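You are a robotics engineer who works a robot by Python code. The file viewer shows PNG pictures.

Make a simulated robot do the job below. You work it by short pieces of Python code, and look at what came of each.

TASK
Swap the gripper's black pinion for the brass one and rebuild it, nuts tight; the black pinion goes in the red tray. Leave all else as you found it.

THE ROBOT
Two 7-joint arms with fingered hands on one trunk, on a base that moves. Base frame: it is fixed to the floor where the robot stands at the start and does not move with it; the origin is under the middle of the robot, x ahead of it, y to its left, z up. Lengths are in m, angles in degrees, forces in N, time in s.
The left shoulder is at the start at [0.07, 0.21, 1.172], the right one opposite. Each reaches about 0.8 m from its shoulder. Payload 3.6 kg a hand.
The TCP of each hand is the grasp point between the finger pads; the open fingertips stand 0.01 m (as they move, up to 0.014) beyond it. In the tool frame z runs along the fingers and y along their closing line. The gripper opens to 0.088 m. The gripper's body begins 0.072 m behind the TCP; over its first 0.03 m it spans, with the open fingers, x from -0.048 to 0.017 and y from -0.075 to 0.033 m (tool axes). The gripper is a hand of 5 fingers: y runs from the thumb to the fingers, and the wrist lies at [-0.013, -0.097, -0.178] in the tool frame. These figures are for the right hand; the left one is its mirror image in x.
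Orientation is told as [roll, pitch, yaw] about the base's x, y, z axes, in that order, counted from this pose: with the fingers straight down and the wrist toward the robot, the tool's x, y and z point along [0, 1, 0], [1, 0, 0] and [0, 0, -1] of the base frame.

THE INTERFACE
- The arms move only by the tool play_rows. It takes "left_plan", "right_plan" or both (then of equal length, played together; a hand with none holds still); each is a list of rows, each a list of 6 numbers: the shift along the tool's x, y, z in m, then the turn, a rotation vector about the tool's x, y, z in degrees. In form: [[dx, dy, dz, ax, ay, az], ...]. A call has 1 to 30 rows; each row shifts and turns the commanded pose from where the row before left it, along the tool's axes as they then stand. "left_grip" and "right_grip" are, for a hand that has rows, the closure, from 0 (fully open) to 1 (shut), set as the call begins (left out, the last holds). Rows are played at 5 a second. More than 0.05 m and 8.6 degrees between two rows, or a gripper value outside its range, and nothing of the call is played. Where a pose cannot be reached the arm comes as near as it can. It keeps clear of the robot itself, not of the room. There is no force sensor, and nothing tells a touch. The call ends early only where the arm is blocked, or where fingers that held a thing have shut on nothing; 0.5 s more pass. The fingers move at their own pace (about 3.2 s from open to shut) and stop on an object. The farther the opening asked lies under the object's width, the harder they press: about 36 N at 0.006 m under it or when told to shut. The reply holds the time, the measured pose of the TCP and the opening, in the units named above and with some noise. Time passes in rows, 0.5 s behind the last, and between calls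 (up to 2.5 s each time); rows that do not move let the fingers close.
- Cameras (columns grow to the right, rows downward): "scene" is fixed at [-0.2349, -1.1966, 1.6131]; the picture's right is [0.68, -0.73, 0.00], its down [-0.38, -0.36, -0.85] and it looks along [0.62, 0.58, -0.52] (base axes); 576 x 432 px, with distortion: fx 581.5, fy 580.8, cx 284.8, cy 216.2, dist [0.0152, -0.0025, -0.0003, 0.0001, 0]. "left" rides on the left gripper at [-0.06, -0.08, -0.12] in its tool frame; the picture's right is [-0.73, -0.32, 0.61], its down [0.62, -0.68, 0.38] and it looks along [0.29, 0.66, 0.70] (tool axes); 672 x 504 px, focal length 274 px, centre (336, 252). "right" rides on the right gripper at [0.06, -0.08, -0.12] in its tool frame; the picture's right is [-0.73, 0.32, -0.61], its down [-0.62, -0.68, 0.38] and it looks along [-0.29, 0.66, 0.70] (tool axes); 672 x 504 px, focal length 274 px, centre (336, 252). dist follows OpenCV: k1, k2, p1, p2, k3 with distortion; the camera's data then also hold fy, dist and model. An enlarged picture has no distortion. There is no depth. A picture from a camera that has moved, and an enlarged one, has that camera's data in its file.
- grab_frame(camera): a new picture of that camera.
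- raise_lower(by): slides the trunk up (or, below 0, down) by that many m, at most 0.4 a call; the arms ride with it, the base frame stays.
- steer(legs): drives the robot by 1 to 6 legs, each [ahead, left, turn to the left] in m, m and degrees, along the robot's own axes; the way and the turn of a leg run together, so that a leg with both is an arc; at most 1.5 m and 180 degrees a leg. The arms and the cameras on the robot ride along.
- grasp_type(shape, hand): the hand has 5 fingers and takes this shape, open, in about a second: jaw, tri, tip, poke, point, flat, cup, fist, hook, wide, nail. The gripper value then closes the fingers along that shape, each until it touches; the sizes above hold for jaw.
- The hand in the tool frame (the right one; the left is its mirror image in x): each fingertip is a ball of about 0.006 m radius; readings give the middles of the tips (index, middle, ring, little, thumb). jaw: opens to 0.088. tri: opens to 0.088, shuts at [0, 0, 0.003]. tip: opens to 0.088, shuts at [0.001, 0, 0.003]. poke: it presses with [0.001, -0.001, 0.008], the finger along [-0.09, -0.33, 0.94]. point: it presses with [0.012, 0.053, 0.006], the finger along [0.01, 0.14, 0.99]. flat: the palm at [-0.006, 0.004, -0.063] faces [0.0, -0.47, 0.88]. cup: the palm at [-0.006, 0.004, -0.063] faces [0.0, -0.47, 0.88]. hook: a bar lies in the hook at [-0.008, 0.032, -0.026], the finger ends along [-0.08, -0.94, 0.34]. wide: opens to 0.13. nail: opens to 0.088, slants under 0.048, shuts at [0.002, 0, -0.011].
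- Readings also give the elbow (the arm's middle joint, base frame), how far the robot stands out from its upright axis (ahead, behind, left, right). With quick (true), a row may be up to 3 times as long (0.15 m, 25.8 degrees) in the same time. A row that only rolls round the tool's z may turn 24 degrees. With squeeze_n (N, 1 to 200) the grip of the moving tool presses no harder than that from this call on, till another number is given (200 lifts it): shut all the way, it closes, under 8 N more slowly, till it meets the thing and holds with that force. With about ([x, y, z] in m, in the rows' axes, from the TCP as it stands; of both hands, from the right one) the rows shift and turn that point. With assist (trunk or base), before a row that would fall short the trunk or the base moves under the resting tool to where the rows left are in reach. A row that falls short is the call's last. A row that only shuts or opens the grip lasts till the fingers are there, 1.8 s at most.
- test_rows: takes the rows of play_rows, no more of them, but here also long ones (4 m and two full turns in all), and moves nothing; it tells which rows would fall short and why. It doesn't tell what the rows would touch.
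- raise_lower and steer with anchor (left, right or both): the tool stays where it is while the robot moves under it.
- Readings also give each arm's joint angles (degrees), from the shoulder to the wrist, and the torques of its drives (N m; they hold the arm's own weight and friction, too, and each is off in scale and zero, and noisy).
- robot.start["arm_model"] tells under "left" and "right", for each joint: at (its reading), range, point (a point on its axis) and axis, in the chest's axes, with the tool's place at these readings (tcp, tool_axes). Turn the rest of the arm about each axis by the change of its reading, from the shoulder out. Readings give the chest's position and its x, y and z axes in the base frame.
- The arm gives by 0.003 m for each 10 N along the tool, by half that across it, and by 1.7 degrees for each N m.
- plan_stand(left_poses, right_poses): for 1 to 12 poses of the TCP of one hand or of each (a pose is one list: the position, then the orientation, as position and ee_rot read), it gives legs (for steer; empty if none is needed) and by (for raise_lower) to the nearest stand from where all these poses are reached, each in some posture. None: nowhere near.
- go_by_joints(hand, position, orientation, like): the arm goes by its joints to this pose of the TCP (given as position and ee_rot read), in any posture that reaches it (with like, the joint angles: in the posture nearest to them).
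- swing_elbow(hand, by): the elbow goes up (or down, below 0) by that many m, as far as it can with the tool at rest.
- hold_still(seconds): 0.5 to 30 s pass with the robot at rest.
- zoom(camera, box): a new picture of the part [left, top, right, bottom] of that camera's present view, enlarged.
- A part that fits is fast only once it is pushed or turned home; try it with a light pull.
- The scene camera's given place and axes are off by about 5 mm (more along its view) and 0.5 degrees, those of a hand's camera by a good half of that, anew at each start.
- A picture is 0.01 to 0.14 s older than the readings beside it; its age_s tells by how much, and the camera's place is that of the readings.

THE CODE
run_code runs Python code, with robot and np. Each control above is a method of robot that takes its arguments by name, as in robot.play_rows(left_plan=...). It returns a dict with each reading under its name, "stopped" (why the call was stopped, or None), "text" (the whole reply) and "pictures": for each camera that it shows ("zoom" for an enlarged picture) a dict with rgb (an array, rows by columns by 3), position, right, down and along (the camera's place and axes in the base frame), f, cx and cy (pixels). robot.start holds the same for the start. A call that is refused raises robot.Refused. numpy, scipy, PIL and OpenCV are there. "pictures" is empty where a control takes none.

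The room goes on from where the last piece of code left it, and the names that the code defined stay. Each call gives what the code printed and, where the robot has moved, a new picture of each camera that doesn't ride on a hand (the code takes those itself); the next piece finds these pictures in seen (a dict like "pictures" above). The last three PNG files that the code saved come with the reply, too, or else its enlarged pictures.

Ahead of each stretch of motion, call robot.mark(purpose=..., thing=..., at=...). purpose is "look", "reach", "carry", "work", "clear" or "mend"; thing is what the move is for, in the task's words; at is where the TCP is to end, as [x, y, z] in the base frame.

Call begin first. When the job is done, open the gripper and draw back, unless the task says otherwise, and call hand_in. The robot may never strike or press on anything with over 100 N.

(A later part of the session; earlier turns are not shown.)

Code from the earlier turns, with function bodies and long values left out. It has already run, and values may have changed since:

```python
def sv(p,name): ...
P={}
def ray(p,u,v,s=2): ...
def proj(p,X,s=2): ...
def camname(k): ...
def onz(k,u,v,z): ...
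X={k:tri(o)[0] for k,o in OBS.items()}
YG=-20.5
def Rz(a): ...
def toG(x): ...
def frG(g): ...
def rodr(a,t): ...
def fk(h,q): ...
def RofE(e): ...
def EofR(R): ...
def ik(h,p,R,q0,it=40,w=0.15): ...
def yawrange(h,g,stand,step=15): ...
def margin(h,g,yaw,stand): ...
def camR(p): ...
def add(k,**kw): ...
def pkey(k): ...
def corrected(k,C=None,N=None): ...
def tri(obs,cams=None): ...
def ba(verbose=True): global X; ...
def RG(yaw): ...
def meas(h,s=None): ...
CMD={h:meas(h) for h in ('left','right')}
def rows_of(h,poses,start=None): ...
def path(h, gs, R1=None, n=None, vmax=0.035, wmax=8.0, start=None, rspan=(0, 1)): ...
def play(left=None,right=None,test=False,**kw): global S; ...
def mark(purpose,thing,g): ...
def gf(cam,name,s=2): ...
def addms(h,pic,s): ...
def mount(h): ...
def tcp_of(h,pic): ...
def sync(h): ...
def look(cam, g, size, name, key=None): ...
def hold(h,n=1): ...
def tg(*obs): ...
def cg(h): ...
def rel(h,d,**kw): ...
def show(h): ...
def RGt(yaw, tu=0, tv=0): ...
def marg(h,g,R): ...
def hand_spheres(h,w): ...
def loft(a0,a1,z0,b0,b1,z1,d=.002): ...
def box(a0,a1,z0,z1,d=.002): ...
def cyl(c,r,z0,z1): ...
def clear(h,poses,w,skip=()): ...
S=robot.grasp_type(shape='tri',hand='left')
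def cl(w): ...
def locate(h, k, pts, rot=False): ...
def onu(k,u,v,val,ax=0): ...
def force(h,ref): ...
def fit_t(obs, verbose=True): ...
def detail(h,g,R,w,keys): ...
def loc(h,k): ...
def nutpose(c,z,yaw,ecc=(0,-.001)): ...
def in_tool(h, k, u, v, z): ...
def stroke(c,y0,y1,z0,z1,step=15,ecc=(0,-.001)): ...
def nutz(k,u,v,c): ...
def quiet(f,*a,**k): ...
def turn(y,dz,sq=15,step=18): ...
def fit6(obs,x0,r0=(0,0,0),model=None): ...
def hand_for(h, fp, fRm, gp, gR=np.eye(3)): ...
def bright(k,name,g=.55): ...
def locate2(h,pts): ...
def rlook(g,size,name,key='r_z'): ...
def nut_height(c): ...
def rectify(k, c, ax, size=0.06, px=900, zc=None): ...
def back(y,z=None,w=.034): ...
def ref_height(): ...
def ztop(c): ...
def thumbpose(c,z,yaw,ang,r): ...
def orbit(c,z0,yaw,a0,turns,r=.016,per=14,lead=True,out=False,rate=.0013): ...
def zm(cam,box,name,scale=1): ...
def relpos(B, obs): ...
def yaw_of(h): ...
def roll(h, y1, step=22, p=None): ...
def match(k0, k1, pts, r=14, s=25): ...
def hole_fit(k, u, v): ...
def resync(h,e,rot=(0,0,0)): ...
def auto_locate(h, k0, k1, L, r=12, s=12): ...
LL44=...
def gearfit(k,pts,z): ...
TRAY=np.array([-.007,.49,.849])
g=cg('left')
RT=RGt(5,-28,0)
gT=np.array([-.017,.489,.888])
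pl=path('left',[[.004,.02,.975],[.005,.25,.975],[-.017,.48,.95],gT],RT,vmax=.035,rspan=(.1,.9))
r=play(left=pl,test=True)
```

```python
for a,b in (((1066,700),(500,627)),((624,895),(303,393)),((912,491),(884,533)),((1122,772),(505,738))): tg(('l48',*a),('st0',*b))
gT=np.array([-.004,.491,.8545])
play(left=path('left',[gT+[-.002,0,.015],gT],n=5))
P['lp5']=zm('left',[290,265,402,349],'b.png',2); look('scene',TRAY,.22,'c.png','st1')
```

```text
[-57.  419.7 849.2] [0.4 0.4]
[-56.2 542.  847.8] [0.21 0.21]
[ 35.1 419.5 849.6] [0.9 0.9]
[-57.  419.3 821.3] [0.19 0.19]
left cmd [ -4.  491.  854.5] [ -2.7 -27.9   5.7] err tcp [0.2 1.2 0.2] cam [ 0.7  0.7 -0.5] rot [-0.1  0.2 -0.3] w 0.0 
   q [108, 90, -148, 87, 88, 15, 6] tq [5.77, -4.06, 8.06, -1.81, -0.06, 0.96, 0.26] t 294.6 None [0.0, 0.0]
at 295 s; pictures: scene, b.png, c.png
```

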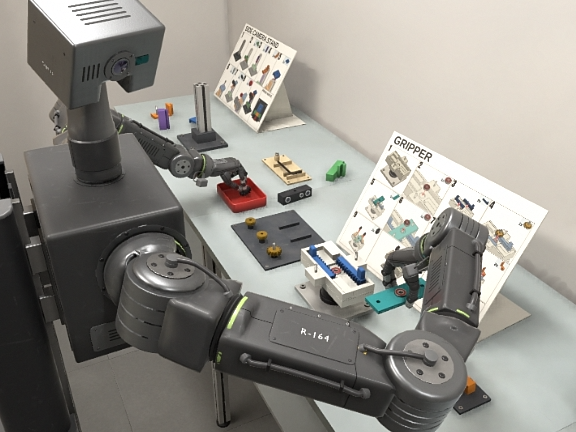

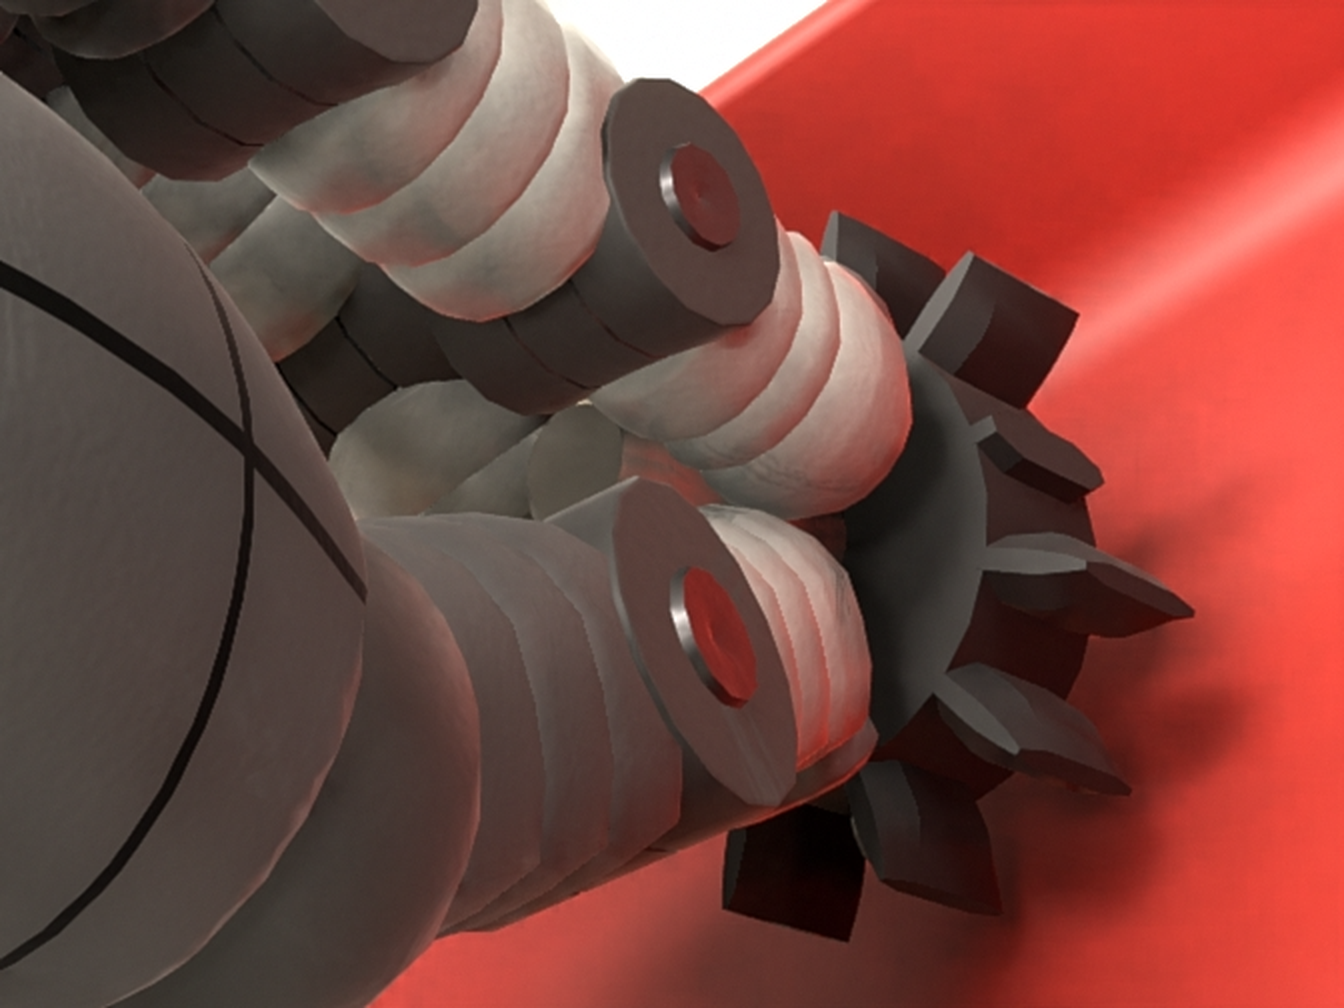

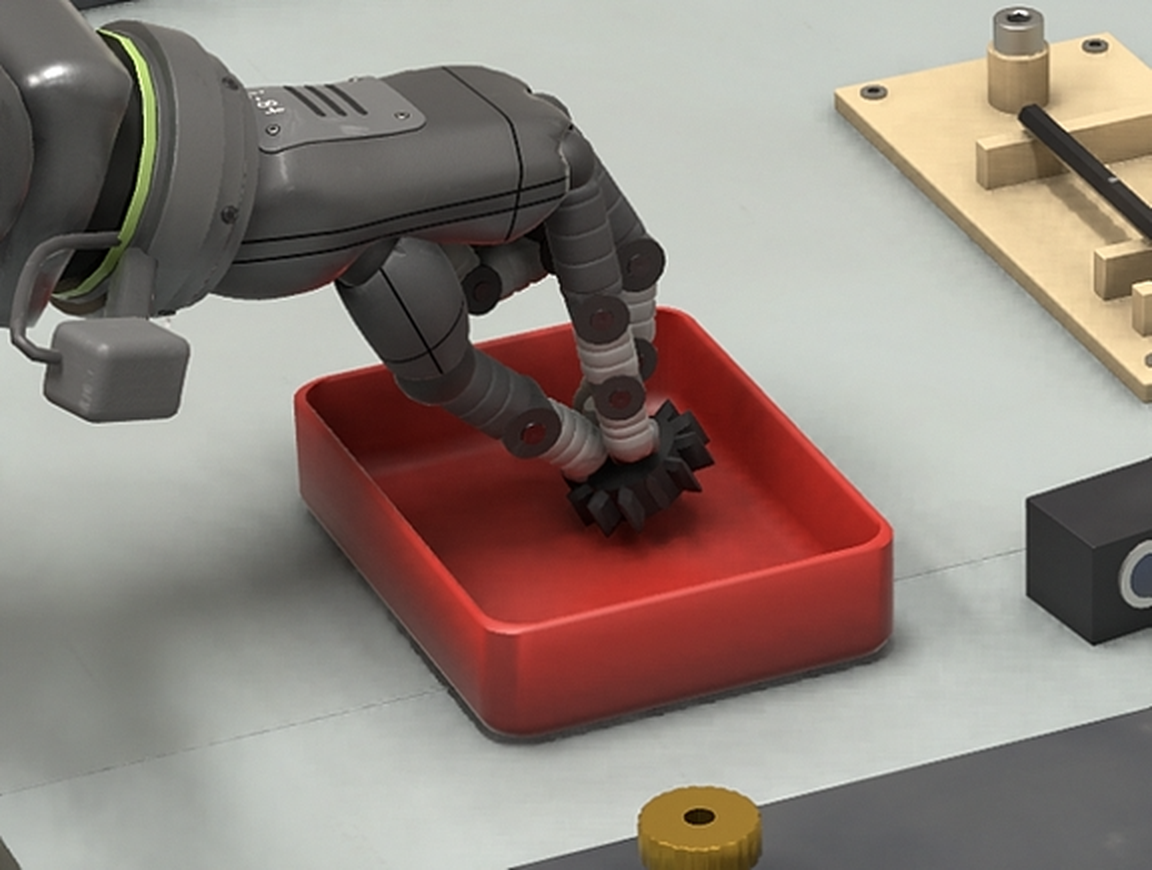

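```python
mark('clear','black pinion',gT+[-.015,0,.04])
play(left=hold('left',1),left_grip=cl(.022))
P['lp6']=zm('left',[290,265,402,349],'b.png',2); look('scene',TRAY,.22,'c.png','st2')
BPt=np.array([-.0495,.1905,.8623]); gB=toG(nutpose(BPt,.8592,-15,(-.0004,0))[0])
pl=path('left',[gT+[-.012,-.001,.025],[-.03,.47,.93],[-.045,.22,.93],gB+[0,0,.024]],RG(-15),vmax=.035,rspan=(.08,.6)); print(len(pl))
play(left=pl,test=True); clear('left',pl,.022)
```

```text
left cmd [ -4.  491.  854.5] [ -2.7 -27.9   5.7] err tcp [1.1 0.8 1. ] cam [1.1 0.  2. ] rot [-0.1 -0.  -0.3] w 0.0229 
   q [108, 90, -148, 87, 88, 15, 6] tq [4.79, -3.25, 6.01, -1.17, -0.22, 0.4, 0.25] t 296.1 None [0.0, 0.0]
13
13 every row is in reach
left fingertips at the last pose, as now bent (base frame): [[0.576, -0.436, 0.879], [0.583, -0.421, 0.88], [0.572, -0.397, 0.93], [0.577, -0.389, 0.935], [0.551, -0.408, 0.88]]
22:table/thumb0 46:table/thumb0 72:table/thumb0 83:table/thumb0 88:table/thumb0 91:table/thumb0 92:table/thumb0 92:table/index0 89:table/middle0 83:table/middle0 72:table/index0 57:table/thumb0 47:table/index0
at 296 s; pictures: scene, b.png, c.png
```

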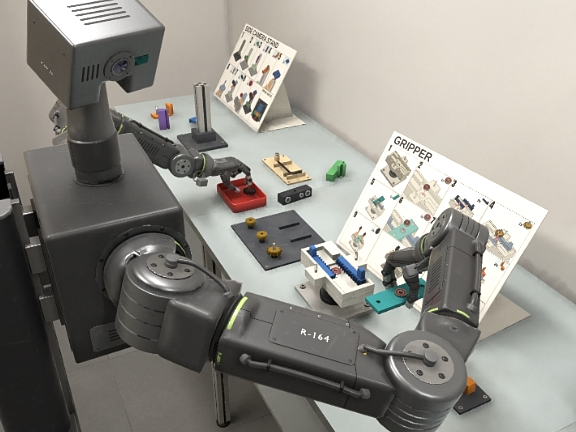

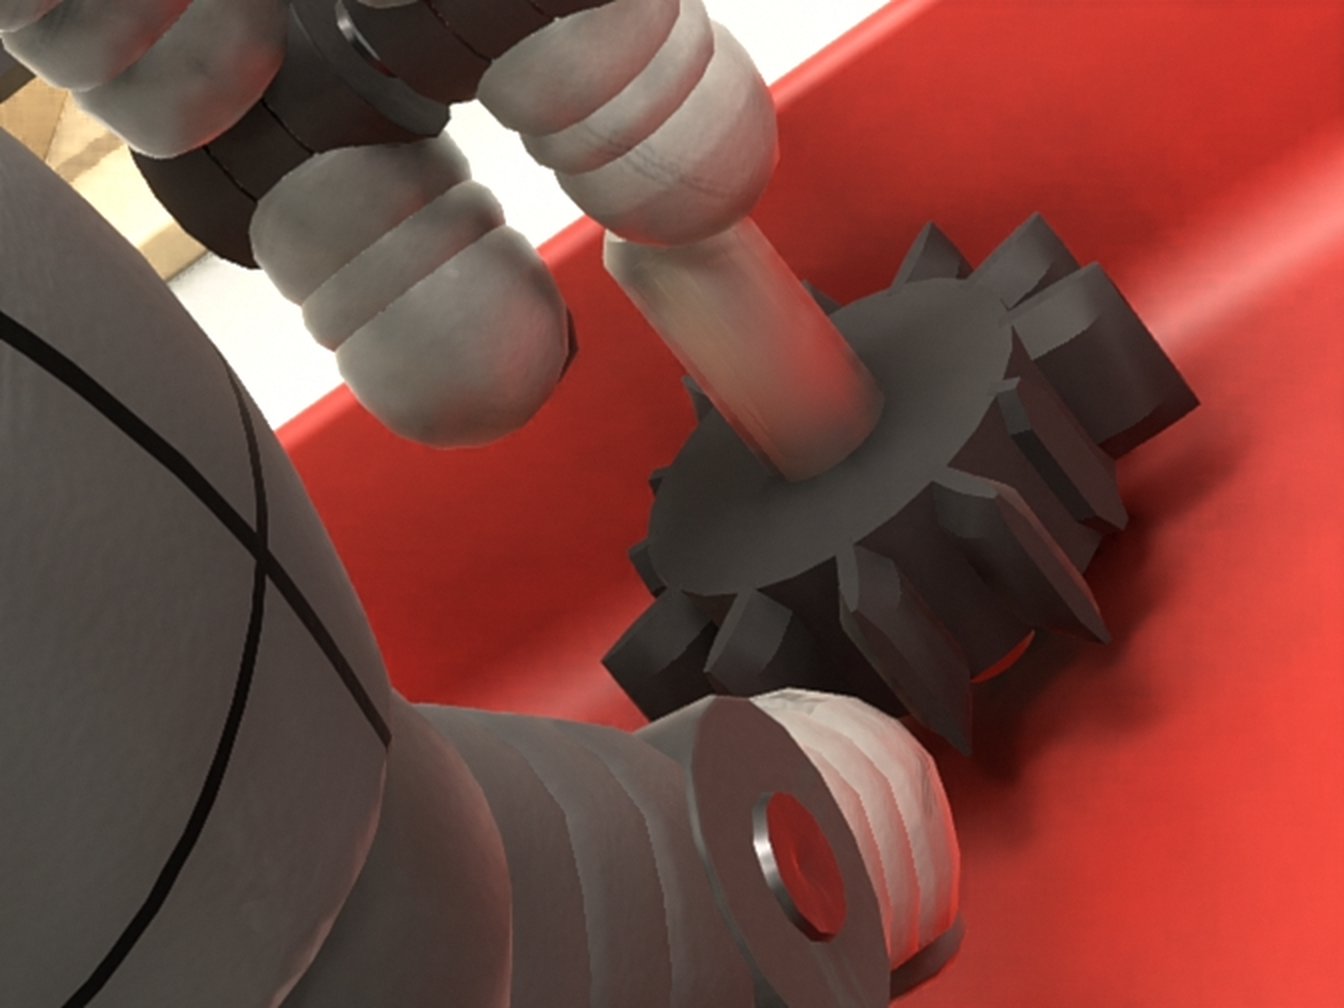

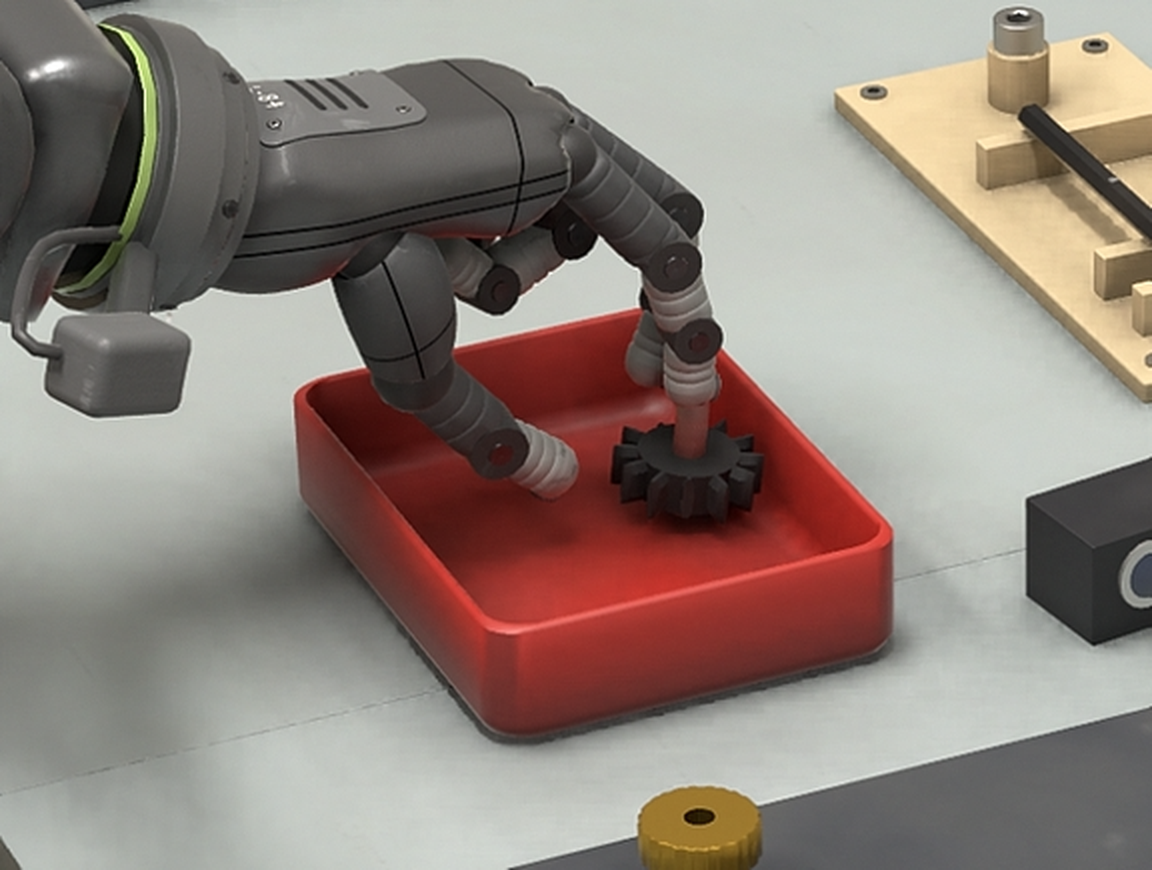

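```python
mark('reach','brass pinion',gB)
pl=path('left',[gT+[0,0,.028],[-.02,.47,.935],[-.045,.22,.93],gB+[0,0,.022]],RG(-15),vmax=.035,rspan=(.08,.6))
play(left=pl,left_grip=cl(.018))
P['l50']=gf('left','a.png'); look('left',BPt-[0,0,.012],.06,'b.png','l51'); look('scene',np.array([-.03,.35,.85]),.4,'c.png')
```

```text
left cmd [-49.4 190.9 881.2] [  0.   0. -15.] err tcp [-2.4  0.6  0.3] cam [-2.1  0.   0.5] rot [-0.1  0.1 -0.3] w 0.0179 
   q [-53, 117, 21, 129, 32, -35, 81] tq [10.47, 4.16, 6.34, -1.13, -0.42, 0.23, 0.26] t 300.6 None [140.0, -90.0]
at 301 s; pictures: scene, a.png, b.png, c.png
```

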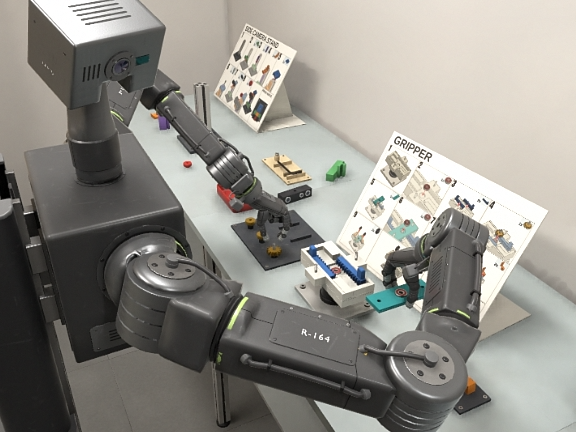

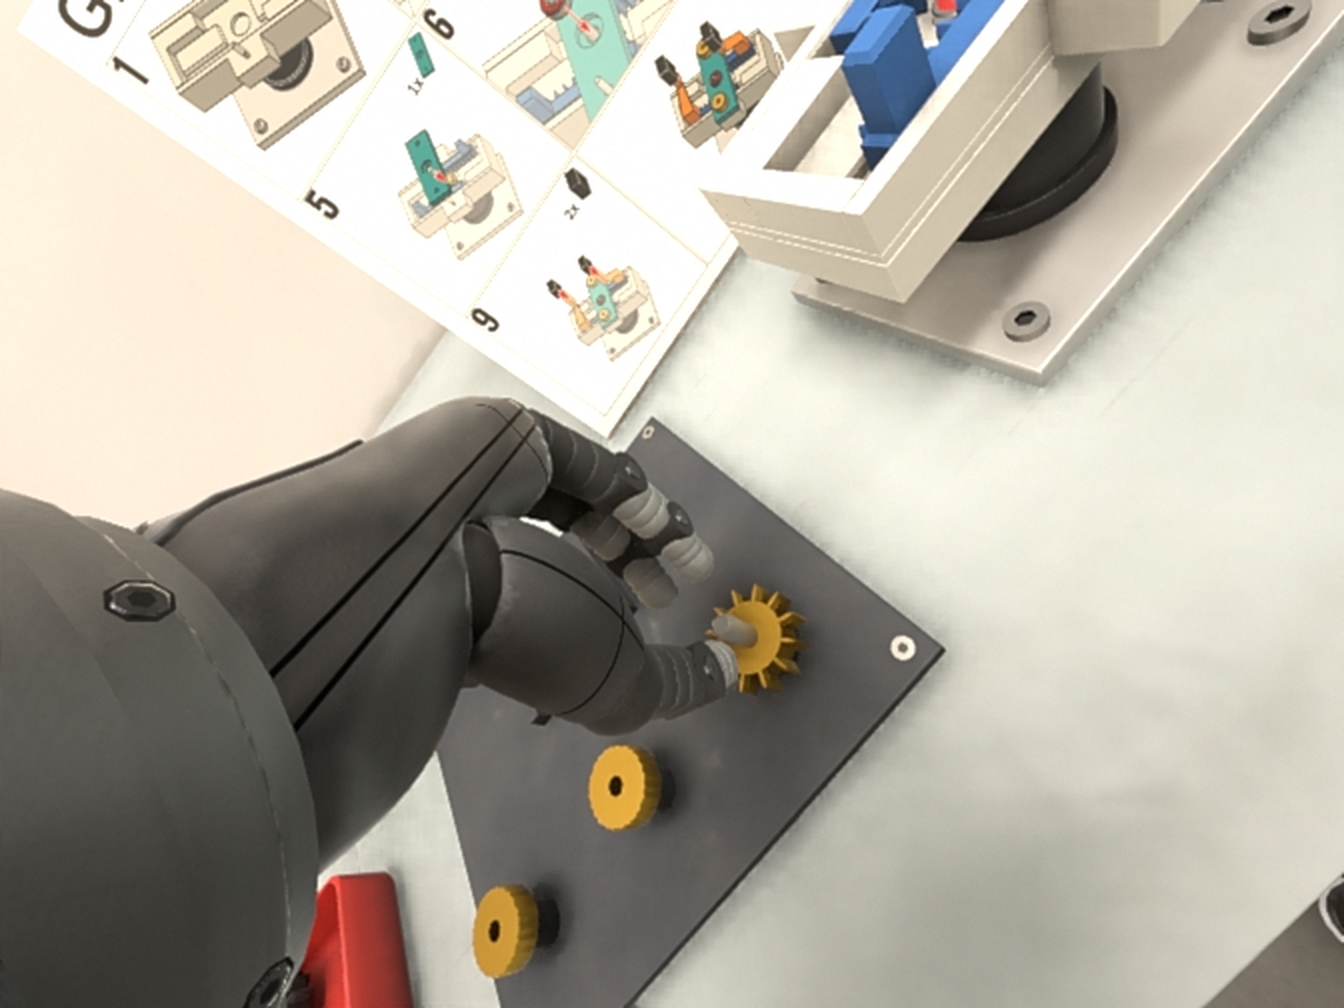

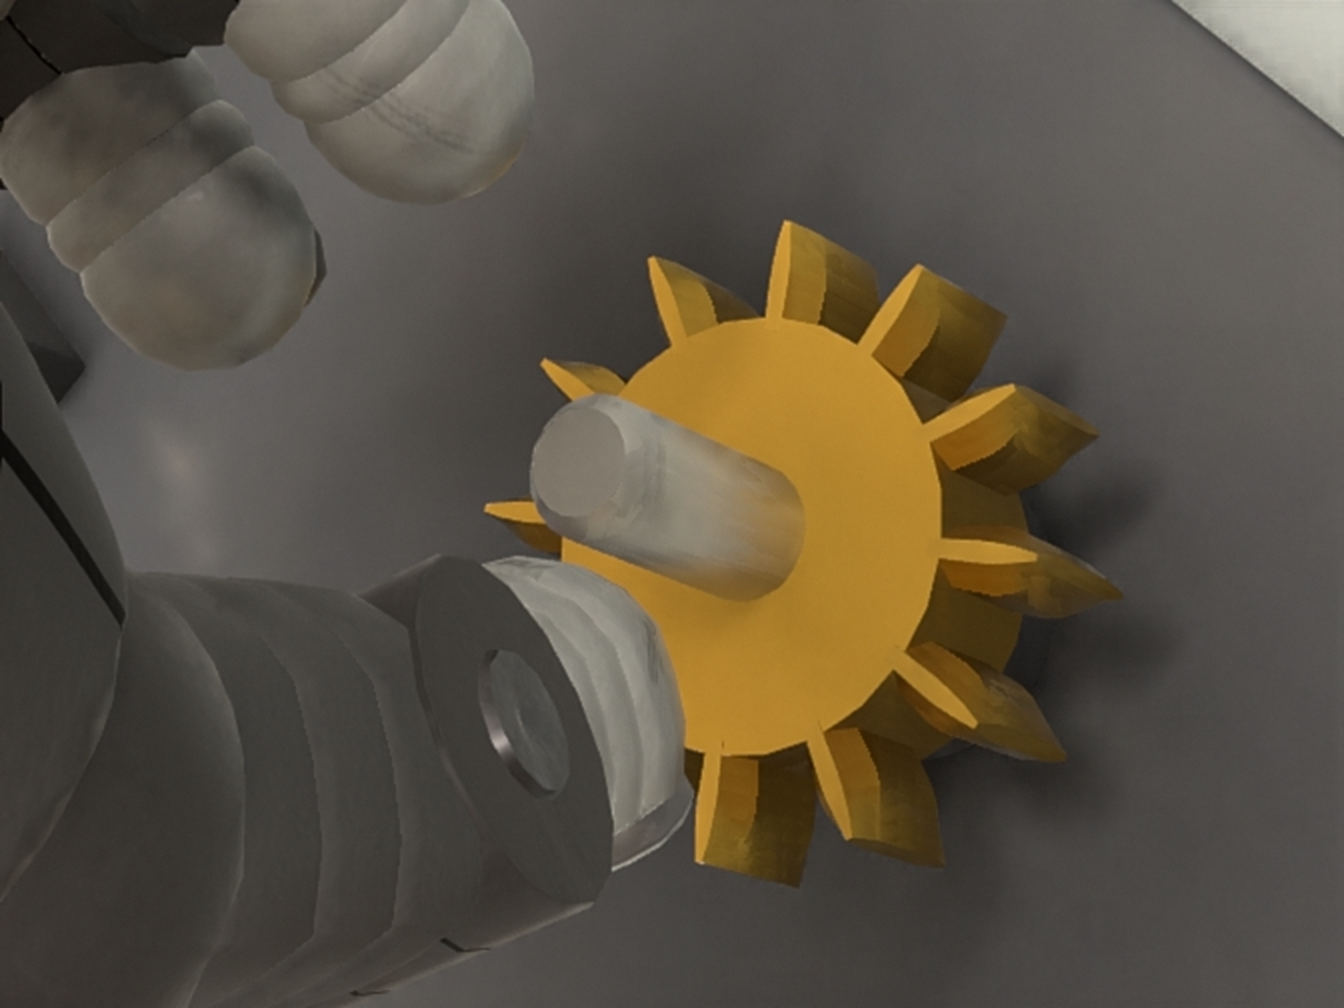

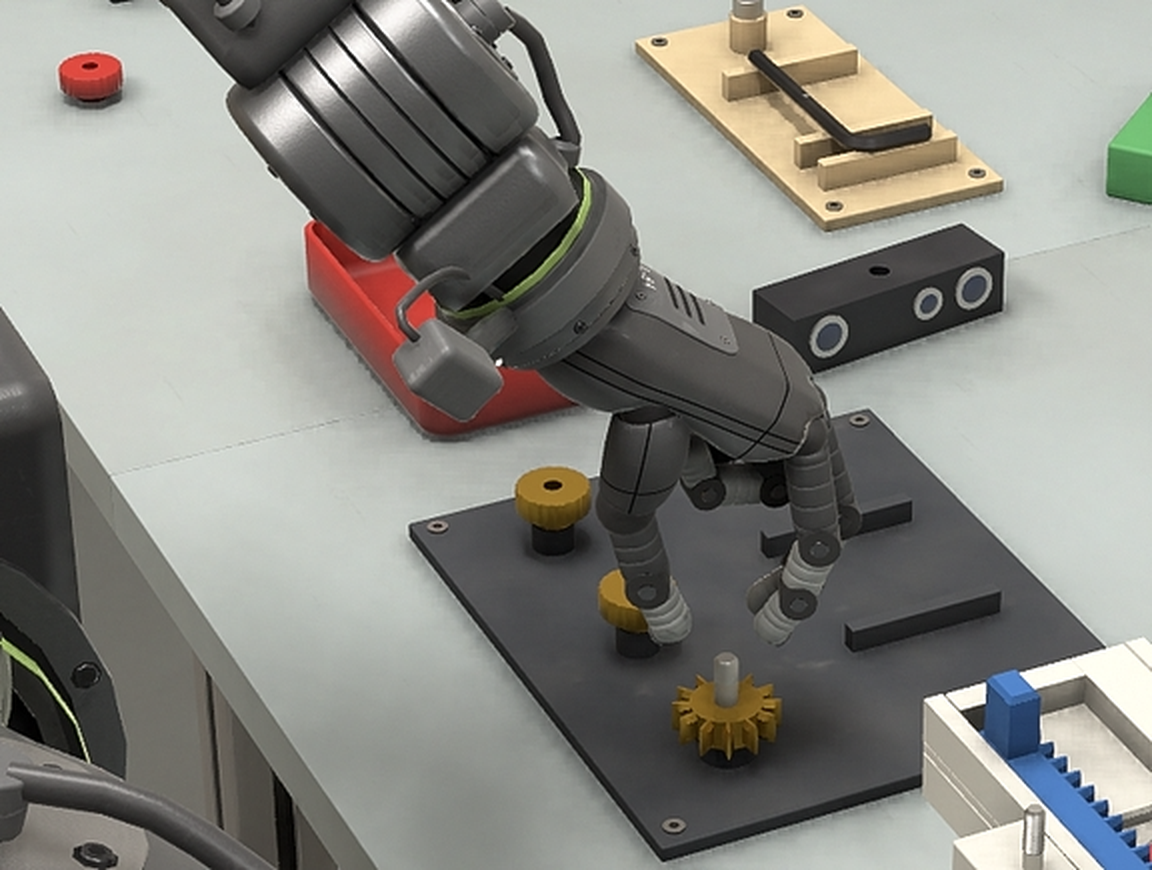

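```python
LL50=[('mat_nr',902,647),('mat_fr',648,431),('b_nl',1025,319),('b_nr',1278,19),('h_nl',861,212),('h_fl',701,188),('bp_top',720,625)]
eL=locate('left','l50',[(X[n],u,v) for n,u,v in LL50])
BR=[(787,221),(919,265),(1014,385),(1035,556),(975,724),(847,839),(699,862),(486,510),(543,361),(651,257)]
gearfit('l51',BR,.8453); print('shaft top',np.round(onu('l51',581,462,.8623,2)*1000,2))
print('nuts',np.round(onu('l50',616,786,.849,2)*1000,1),np.round(onu('l50',494,931,.849,2)*1000,1))
c=np.array(S['chest position']); A=np.array(S['chest axes']).T
for y in (10,-20,-50,-80):
    for z in (.92,.97):
        q,e,pts=ik('left',A.T@(frG([0,-.0015,z])-c),A.T@RG(y),S['left_joint angles'],80); print(y,z,np.round(q),round(e,5))
for y in (-20,-50):
    pl=path('left',[gB+[0,0,.1],[-.01,.13,.985],[0,0,.98],[0,-.0015,.92]],RG(y),vmax=.03); play(left=pl,test=True)
```

```text
seen err [-1.6  0.7  1.2] res [0.27 0.47 0.11 0.61 0.33 1.06 0.61]
z 0.8453 centre [-49.32 190.75] r 17.51 phase 7.1 [-0.   0.2  0.2 -0.  -0.  -0.5  0.1  0.4 -0.2 -0.1]
shaft top [-49.57 190.63 862.3 ]
nuts [-49.4 258.8 849. ] [-49.  329.6 849. ]
10 0.92 [-66. 147.  55. 119.  54. -70. 117.] 0.09009
10 0.97 [-66. 147.  62. 119.  61. -74. 111.] 0.05481
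-20 0.92 [-66. 147.  50. 119.  48. -47.  91.] 0.03303
-20 0.97 [-63. 147.  54. 121.  58. -49.  84.] 0.00435
-50 0.92 [-66. 147.  46. 113.  66. -23.  46.] 0.00247
-50 0.97 [-61. 144.  50. 115.  81. -27.  35.] 0.0
-80 0.92 [-66. 147.  44. 102. -40.  23. 130.] 0.01909
-80 0.97 [-61. 147.  46. 103. -39.  29. 133.] 0.00393
12 left hand would fall short: row 11, 12 (row 11: joint 1, 2 at its end (1 is at the shoulder); short by 0.011 m and 0.0 degrees; another posture of the arm reaches the last pose; with assist the robot looks for a place from which the rows are in reach)
left fingertips at the last pose, as now bent (base frame): [[0.55, -0.631, 0.917], [0.56, -0.619, 0.917], [0.552, -0.596, 0.966], [0.558, -0.588, 0.971], [0.531, -0.605, 0.917]]
12 every row is in reach
left fingertips at the last pose, as now bent (base frame): [[0.542, -0.632, 0.917], [0.556, -0.627, 0.917], [0.561, -0.603, 0.966], [0.57, -0.599, 0.971], [0.538, -0.601, 0.917]]
at 301 s; pictures: scene
```

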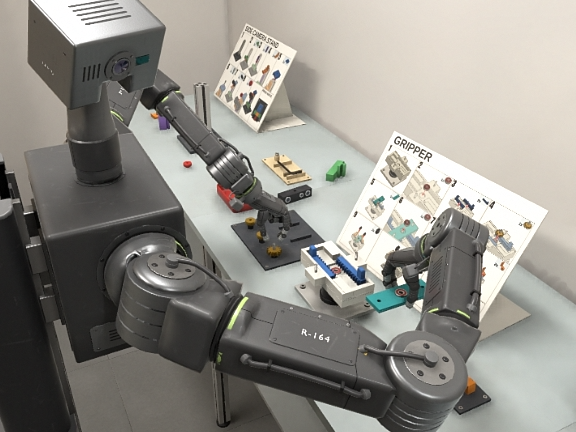

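```python
for y in (-45,-52,-58,-64,-70):
    pl=path('left',[gB+[0,0,.1],[-.01,.13,.985],[0,0,.98],[0,-.0015,.92]],RG(y),vmax=.03)
    pl+=[(frG([0,-.0015-.002*i,.92-.004*i]),RG(y)) for i in range(1,11)]
    print(y,end=' '); r=robot.test_rows(left_plan=rows_of('left',pl)); print(r['text'][:200])
def jsim(h,q0,q1,n=12):
    c=np.array(S['chest position']); A=np.array(S['chest axes']).T; out=[]
    for s in np.linspace(0,1,n):
        x,R,pts,_=fk(h,np.array(q0)*(1-s)+np.array(q1)*s); out.append((A@x+c,A@R)); print(np.round(toG(A@x+c)*1000),np.round((Rz(YG).T@A@R)[:,2],2))
    return out
qa,e,_=ik('left',A.T@(CMD['left'][0]-c),A.T@CMD['left'][1],[110,70,-140,128,36,-40,75],80,0); print(np.round(qa),e)
o=jsim('left',S['left_joint angles'],qa)
```

```text
-45 left hand would fall short: row 14, 15, 16, 17, 18, 19, 20, 21, 22 (row 14: joint 1, 2 at its end (1 is at the shoulder); short by 0.005 m and 0.0 degrees; another posture of the arm reaches the last 
-52 left hand would fall short: row 14, 15, 16, 17, 18, 19, 20, 21, 22 (row 14: joint 1, 2 at its end (1 is at the shoulder); short by 0.004 m and 0.0 degrees; another posture of the arm reaches the last 
-58 left hand would fall short: row 14, 15, 16, 17, 18, 19, 20, 21, 22 (row 14: joint 1, 2 at its end (1 is at the shoulder); short by 0.004 m and 0.0 degrees; another posture of the arm reaches the last 
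-64 left hand would fall short: row 14, 15, 16, 17, 18, 19, 20, 21, 22 (row 14: joint 1, 2 at its end (1 is at the shoulder); short by 0.005 m and 0.0 degrees; another posture of the arm reaches the last 
-70 left hand would fall short: row 13, 14, 15, 16, 17, 18, 19, 20, 21, 22 (row 13: joint 1, 2 at its end (1 is at the shoulder); short by 0.005 m and 0.0 degrees; another posture of the arm reaches the l
[ 114.   71. -142.  129.   38.  -41.   69.] 2.0893294306401384e-16
[-52. 194. 883.] [ 0. -0. -1.]
[-54. 250. 894.] [ 0.02  0.04 -1.  ]
[-63. 289. 899.] [ 0.03  0.04 -1.  ]
[-73. 308. 896.] [ 0.04  0.01 -1.  ]
[-80. 308. 887.] [ 0.05 -0.05 -1.  ]
[-81. 292. 877.] [ 0.05 -0.12 -0.99]
[-78. 265. 869.] [ 0.04 -0.18 -0.98]
[-72. 233. 864.] [ 0.03 -0.21 -0.98]
[-66. 204. 864.] [ 0.01 -0.22 -0.98]
[-61. 184. 867.] [-0.01 -0.18 -0.98]
[-55. 179. 872.] [-0.01 -0.11 -0.99]
[-49. 191. 881.] [-0. -0. -1.]
at 301 s; pictures: scene
```

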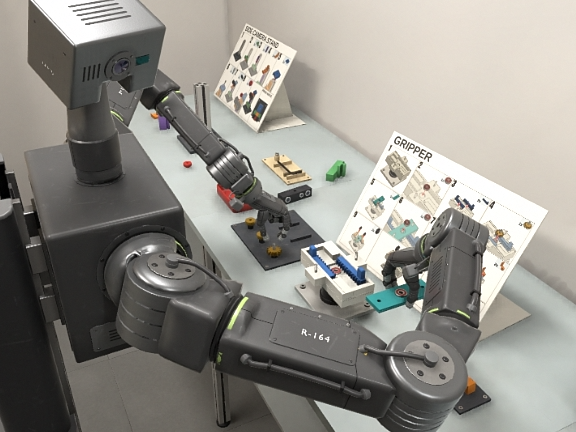

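```python
resync('left',eL)
def trunk(by):
    global S
    z0=S['chest position'][2]; S=robot.raise_lower(by=by)
    for h in CMD: CMD[h]=(CMD[h][0]+[0,0,by],CMD[h][1]); show(h)
    print(z0,S['chest position'],S['stopped'])
trunk(-.023)
P['l52']=gf('left','a.png'); eL=auto_locate('left','l50','l52',[l for l in LL50])
P['lb0']=zm('left',[290,265,402,349],'b.png',2); P['rc3']=zm('right',[190,195,430,375],'c.png',2)
```

```text
left cmd [-51.  191.5 859.4] [  0.   0. -15.] err tcp [ 0.2  1.6 -0.2] cam [-0.   0.  -1.2] rot [-0.1  0.1 -0.3] w 0.0179 
   q [-52, 117, 20, 129, 32, -34, 81] tq [10.16, 4.48, 7.07, -0.95, -0.5, 0.22, 0.25] t 301.7 None None
right cmd [  25. -180.  934.] [ 0.  0. 90.] err tcp [-1.4  0.2  0.1] cam [-1.4  1.8 -1. ] rot [-0.2  0.1  0.3] w 0.0367 
   q [73, 43, -72, 93, 104, -70, -47] tq [13.63, 0.87, 6.04, 0.37, 0.39, 0.25, -0.06] t 301.7 None None
1.1729 [0.0655, -0.5063, 1.147] None
[('mat_nr', 878.5, 630.0), ('mat_fr', 620.0, 408.5), ('b_nl', 1015.0, 270.5), ('h_nl', 825.0, 132.0), ('h_fl', 660.0, 128.5)]
seen err [0.2 0.7 0.2] res [0.43 0.25 0.33 0.24 0.74]
at 302 s; pictures: scene, a.png, b.png, c.png
```

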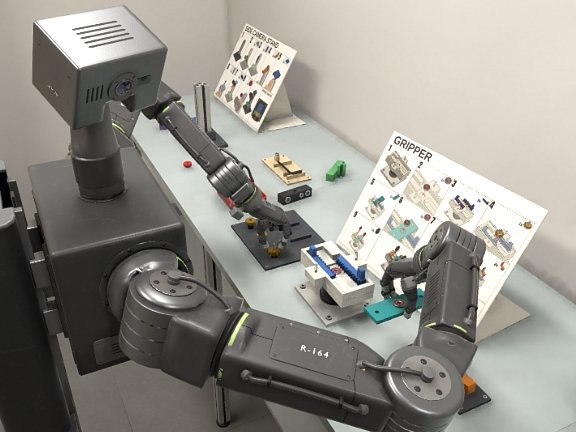

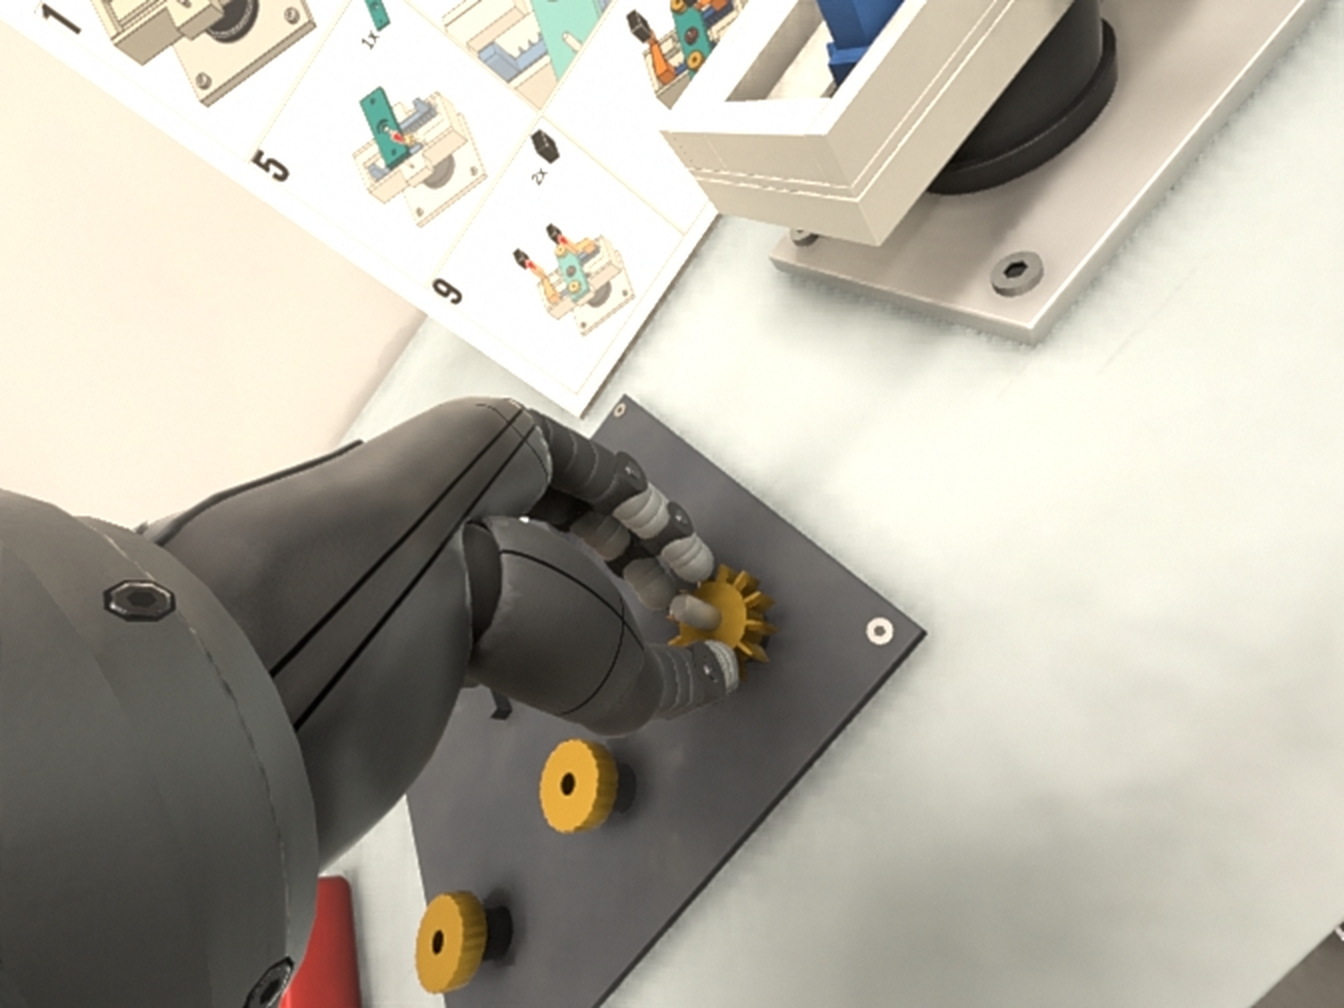

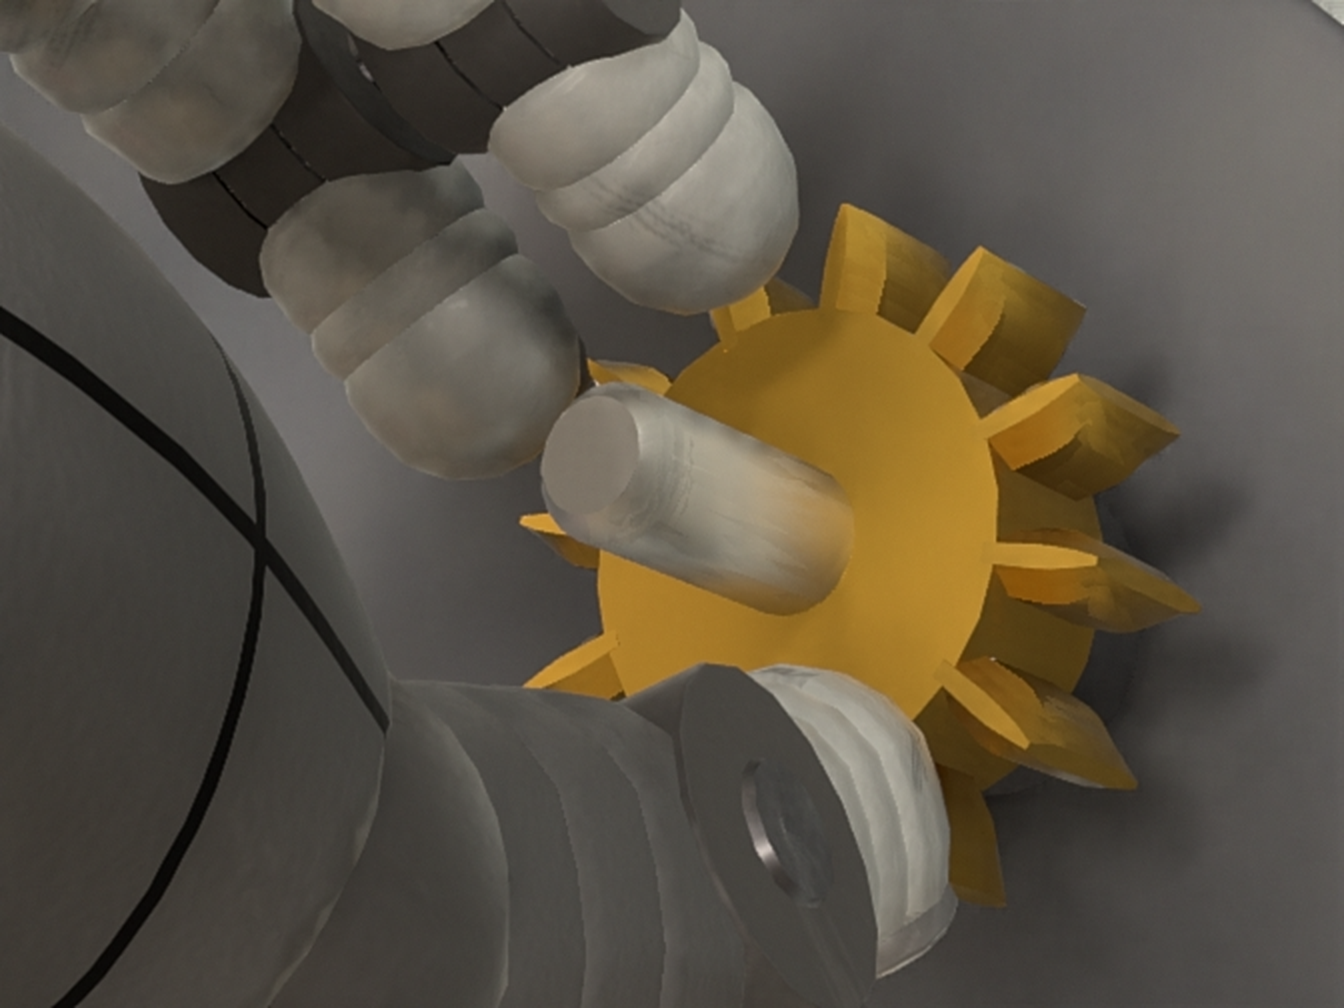

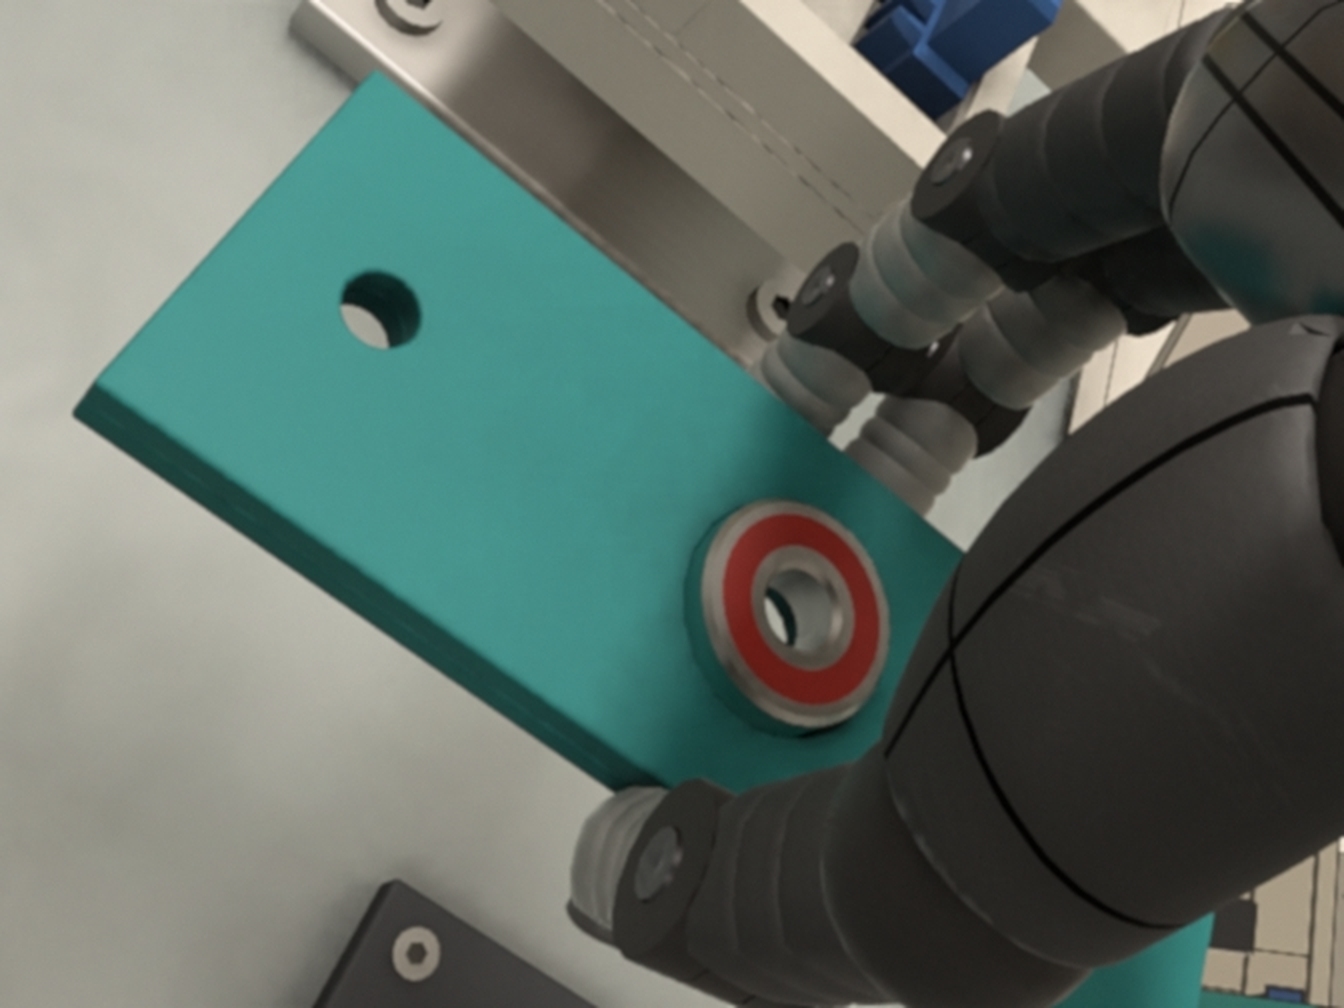

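```python
t=in_tool('left','lb0',592,454,-.0028); print(np.round(t*1000,1))
resync('left',eL)
p,R=CMD['left']; p=p+R@np.array([t[0]+.0007,t[1]-.0005,0])
play(left=[(p,R)]*7,left_grip=cl(.002),squeeze_n=5); print(S['left_fingertips'])
P['lb1']=zm('left',[290,265,402,349],'a.png',2); look('scene',BPt,.15,'c.png','sb1')
```

```text
[-1.3  1.3 -2.8]
left cmd [-50.2 191.5 859.6] [  0.   0. -15.] err tcp [-1.2 -0.8 -0.3] cam [-0.6 -0.5 -0.8] rot [-0.1  0.1 -0.3] w 0.0035 
   q [-53, 117, 21, 129, 32, -34, 81] tq [10.17, 4.38, 6.4, -0.44, -0.35, 0.21, 0.31] t 304.0 None [130.0, -90.0]
[[-0.0063, 0.0072, 0.0026], [0.0066, 0.0058, 0.0015], [0.0214, -0.0052, -0.0526], [0.0306, -0.0058, -0.0576], [-0.0004, -0.0065, 0.0019]]
at 304 s; pictures: scene, a.png, c.png
```

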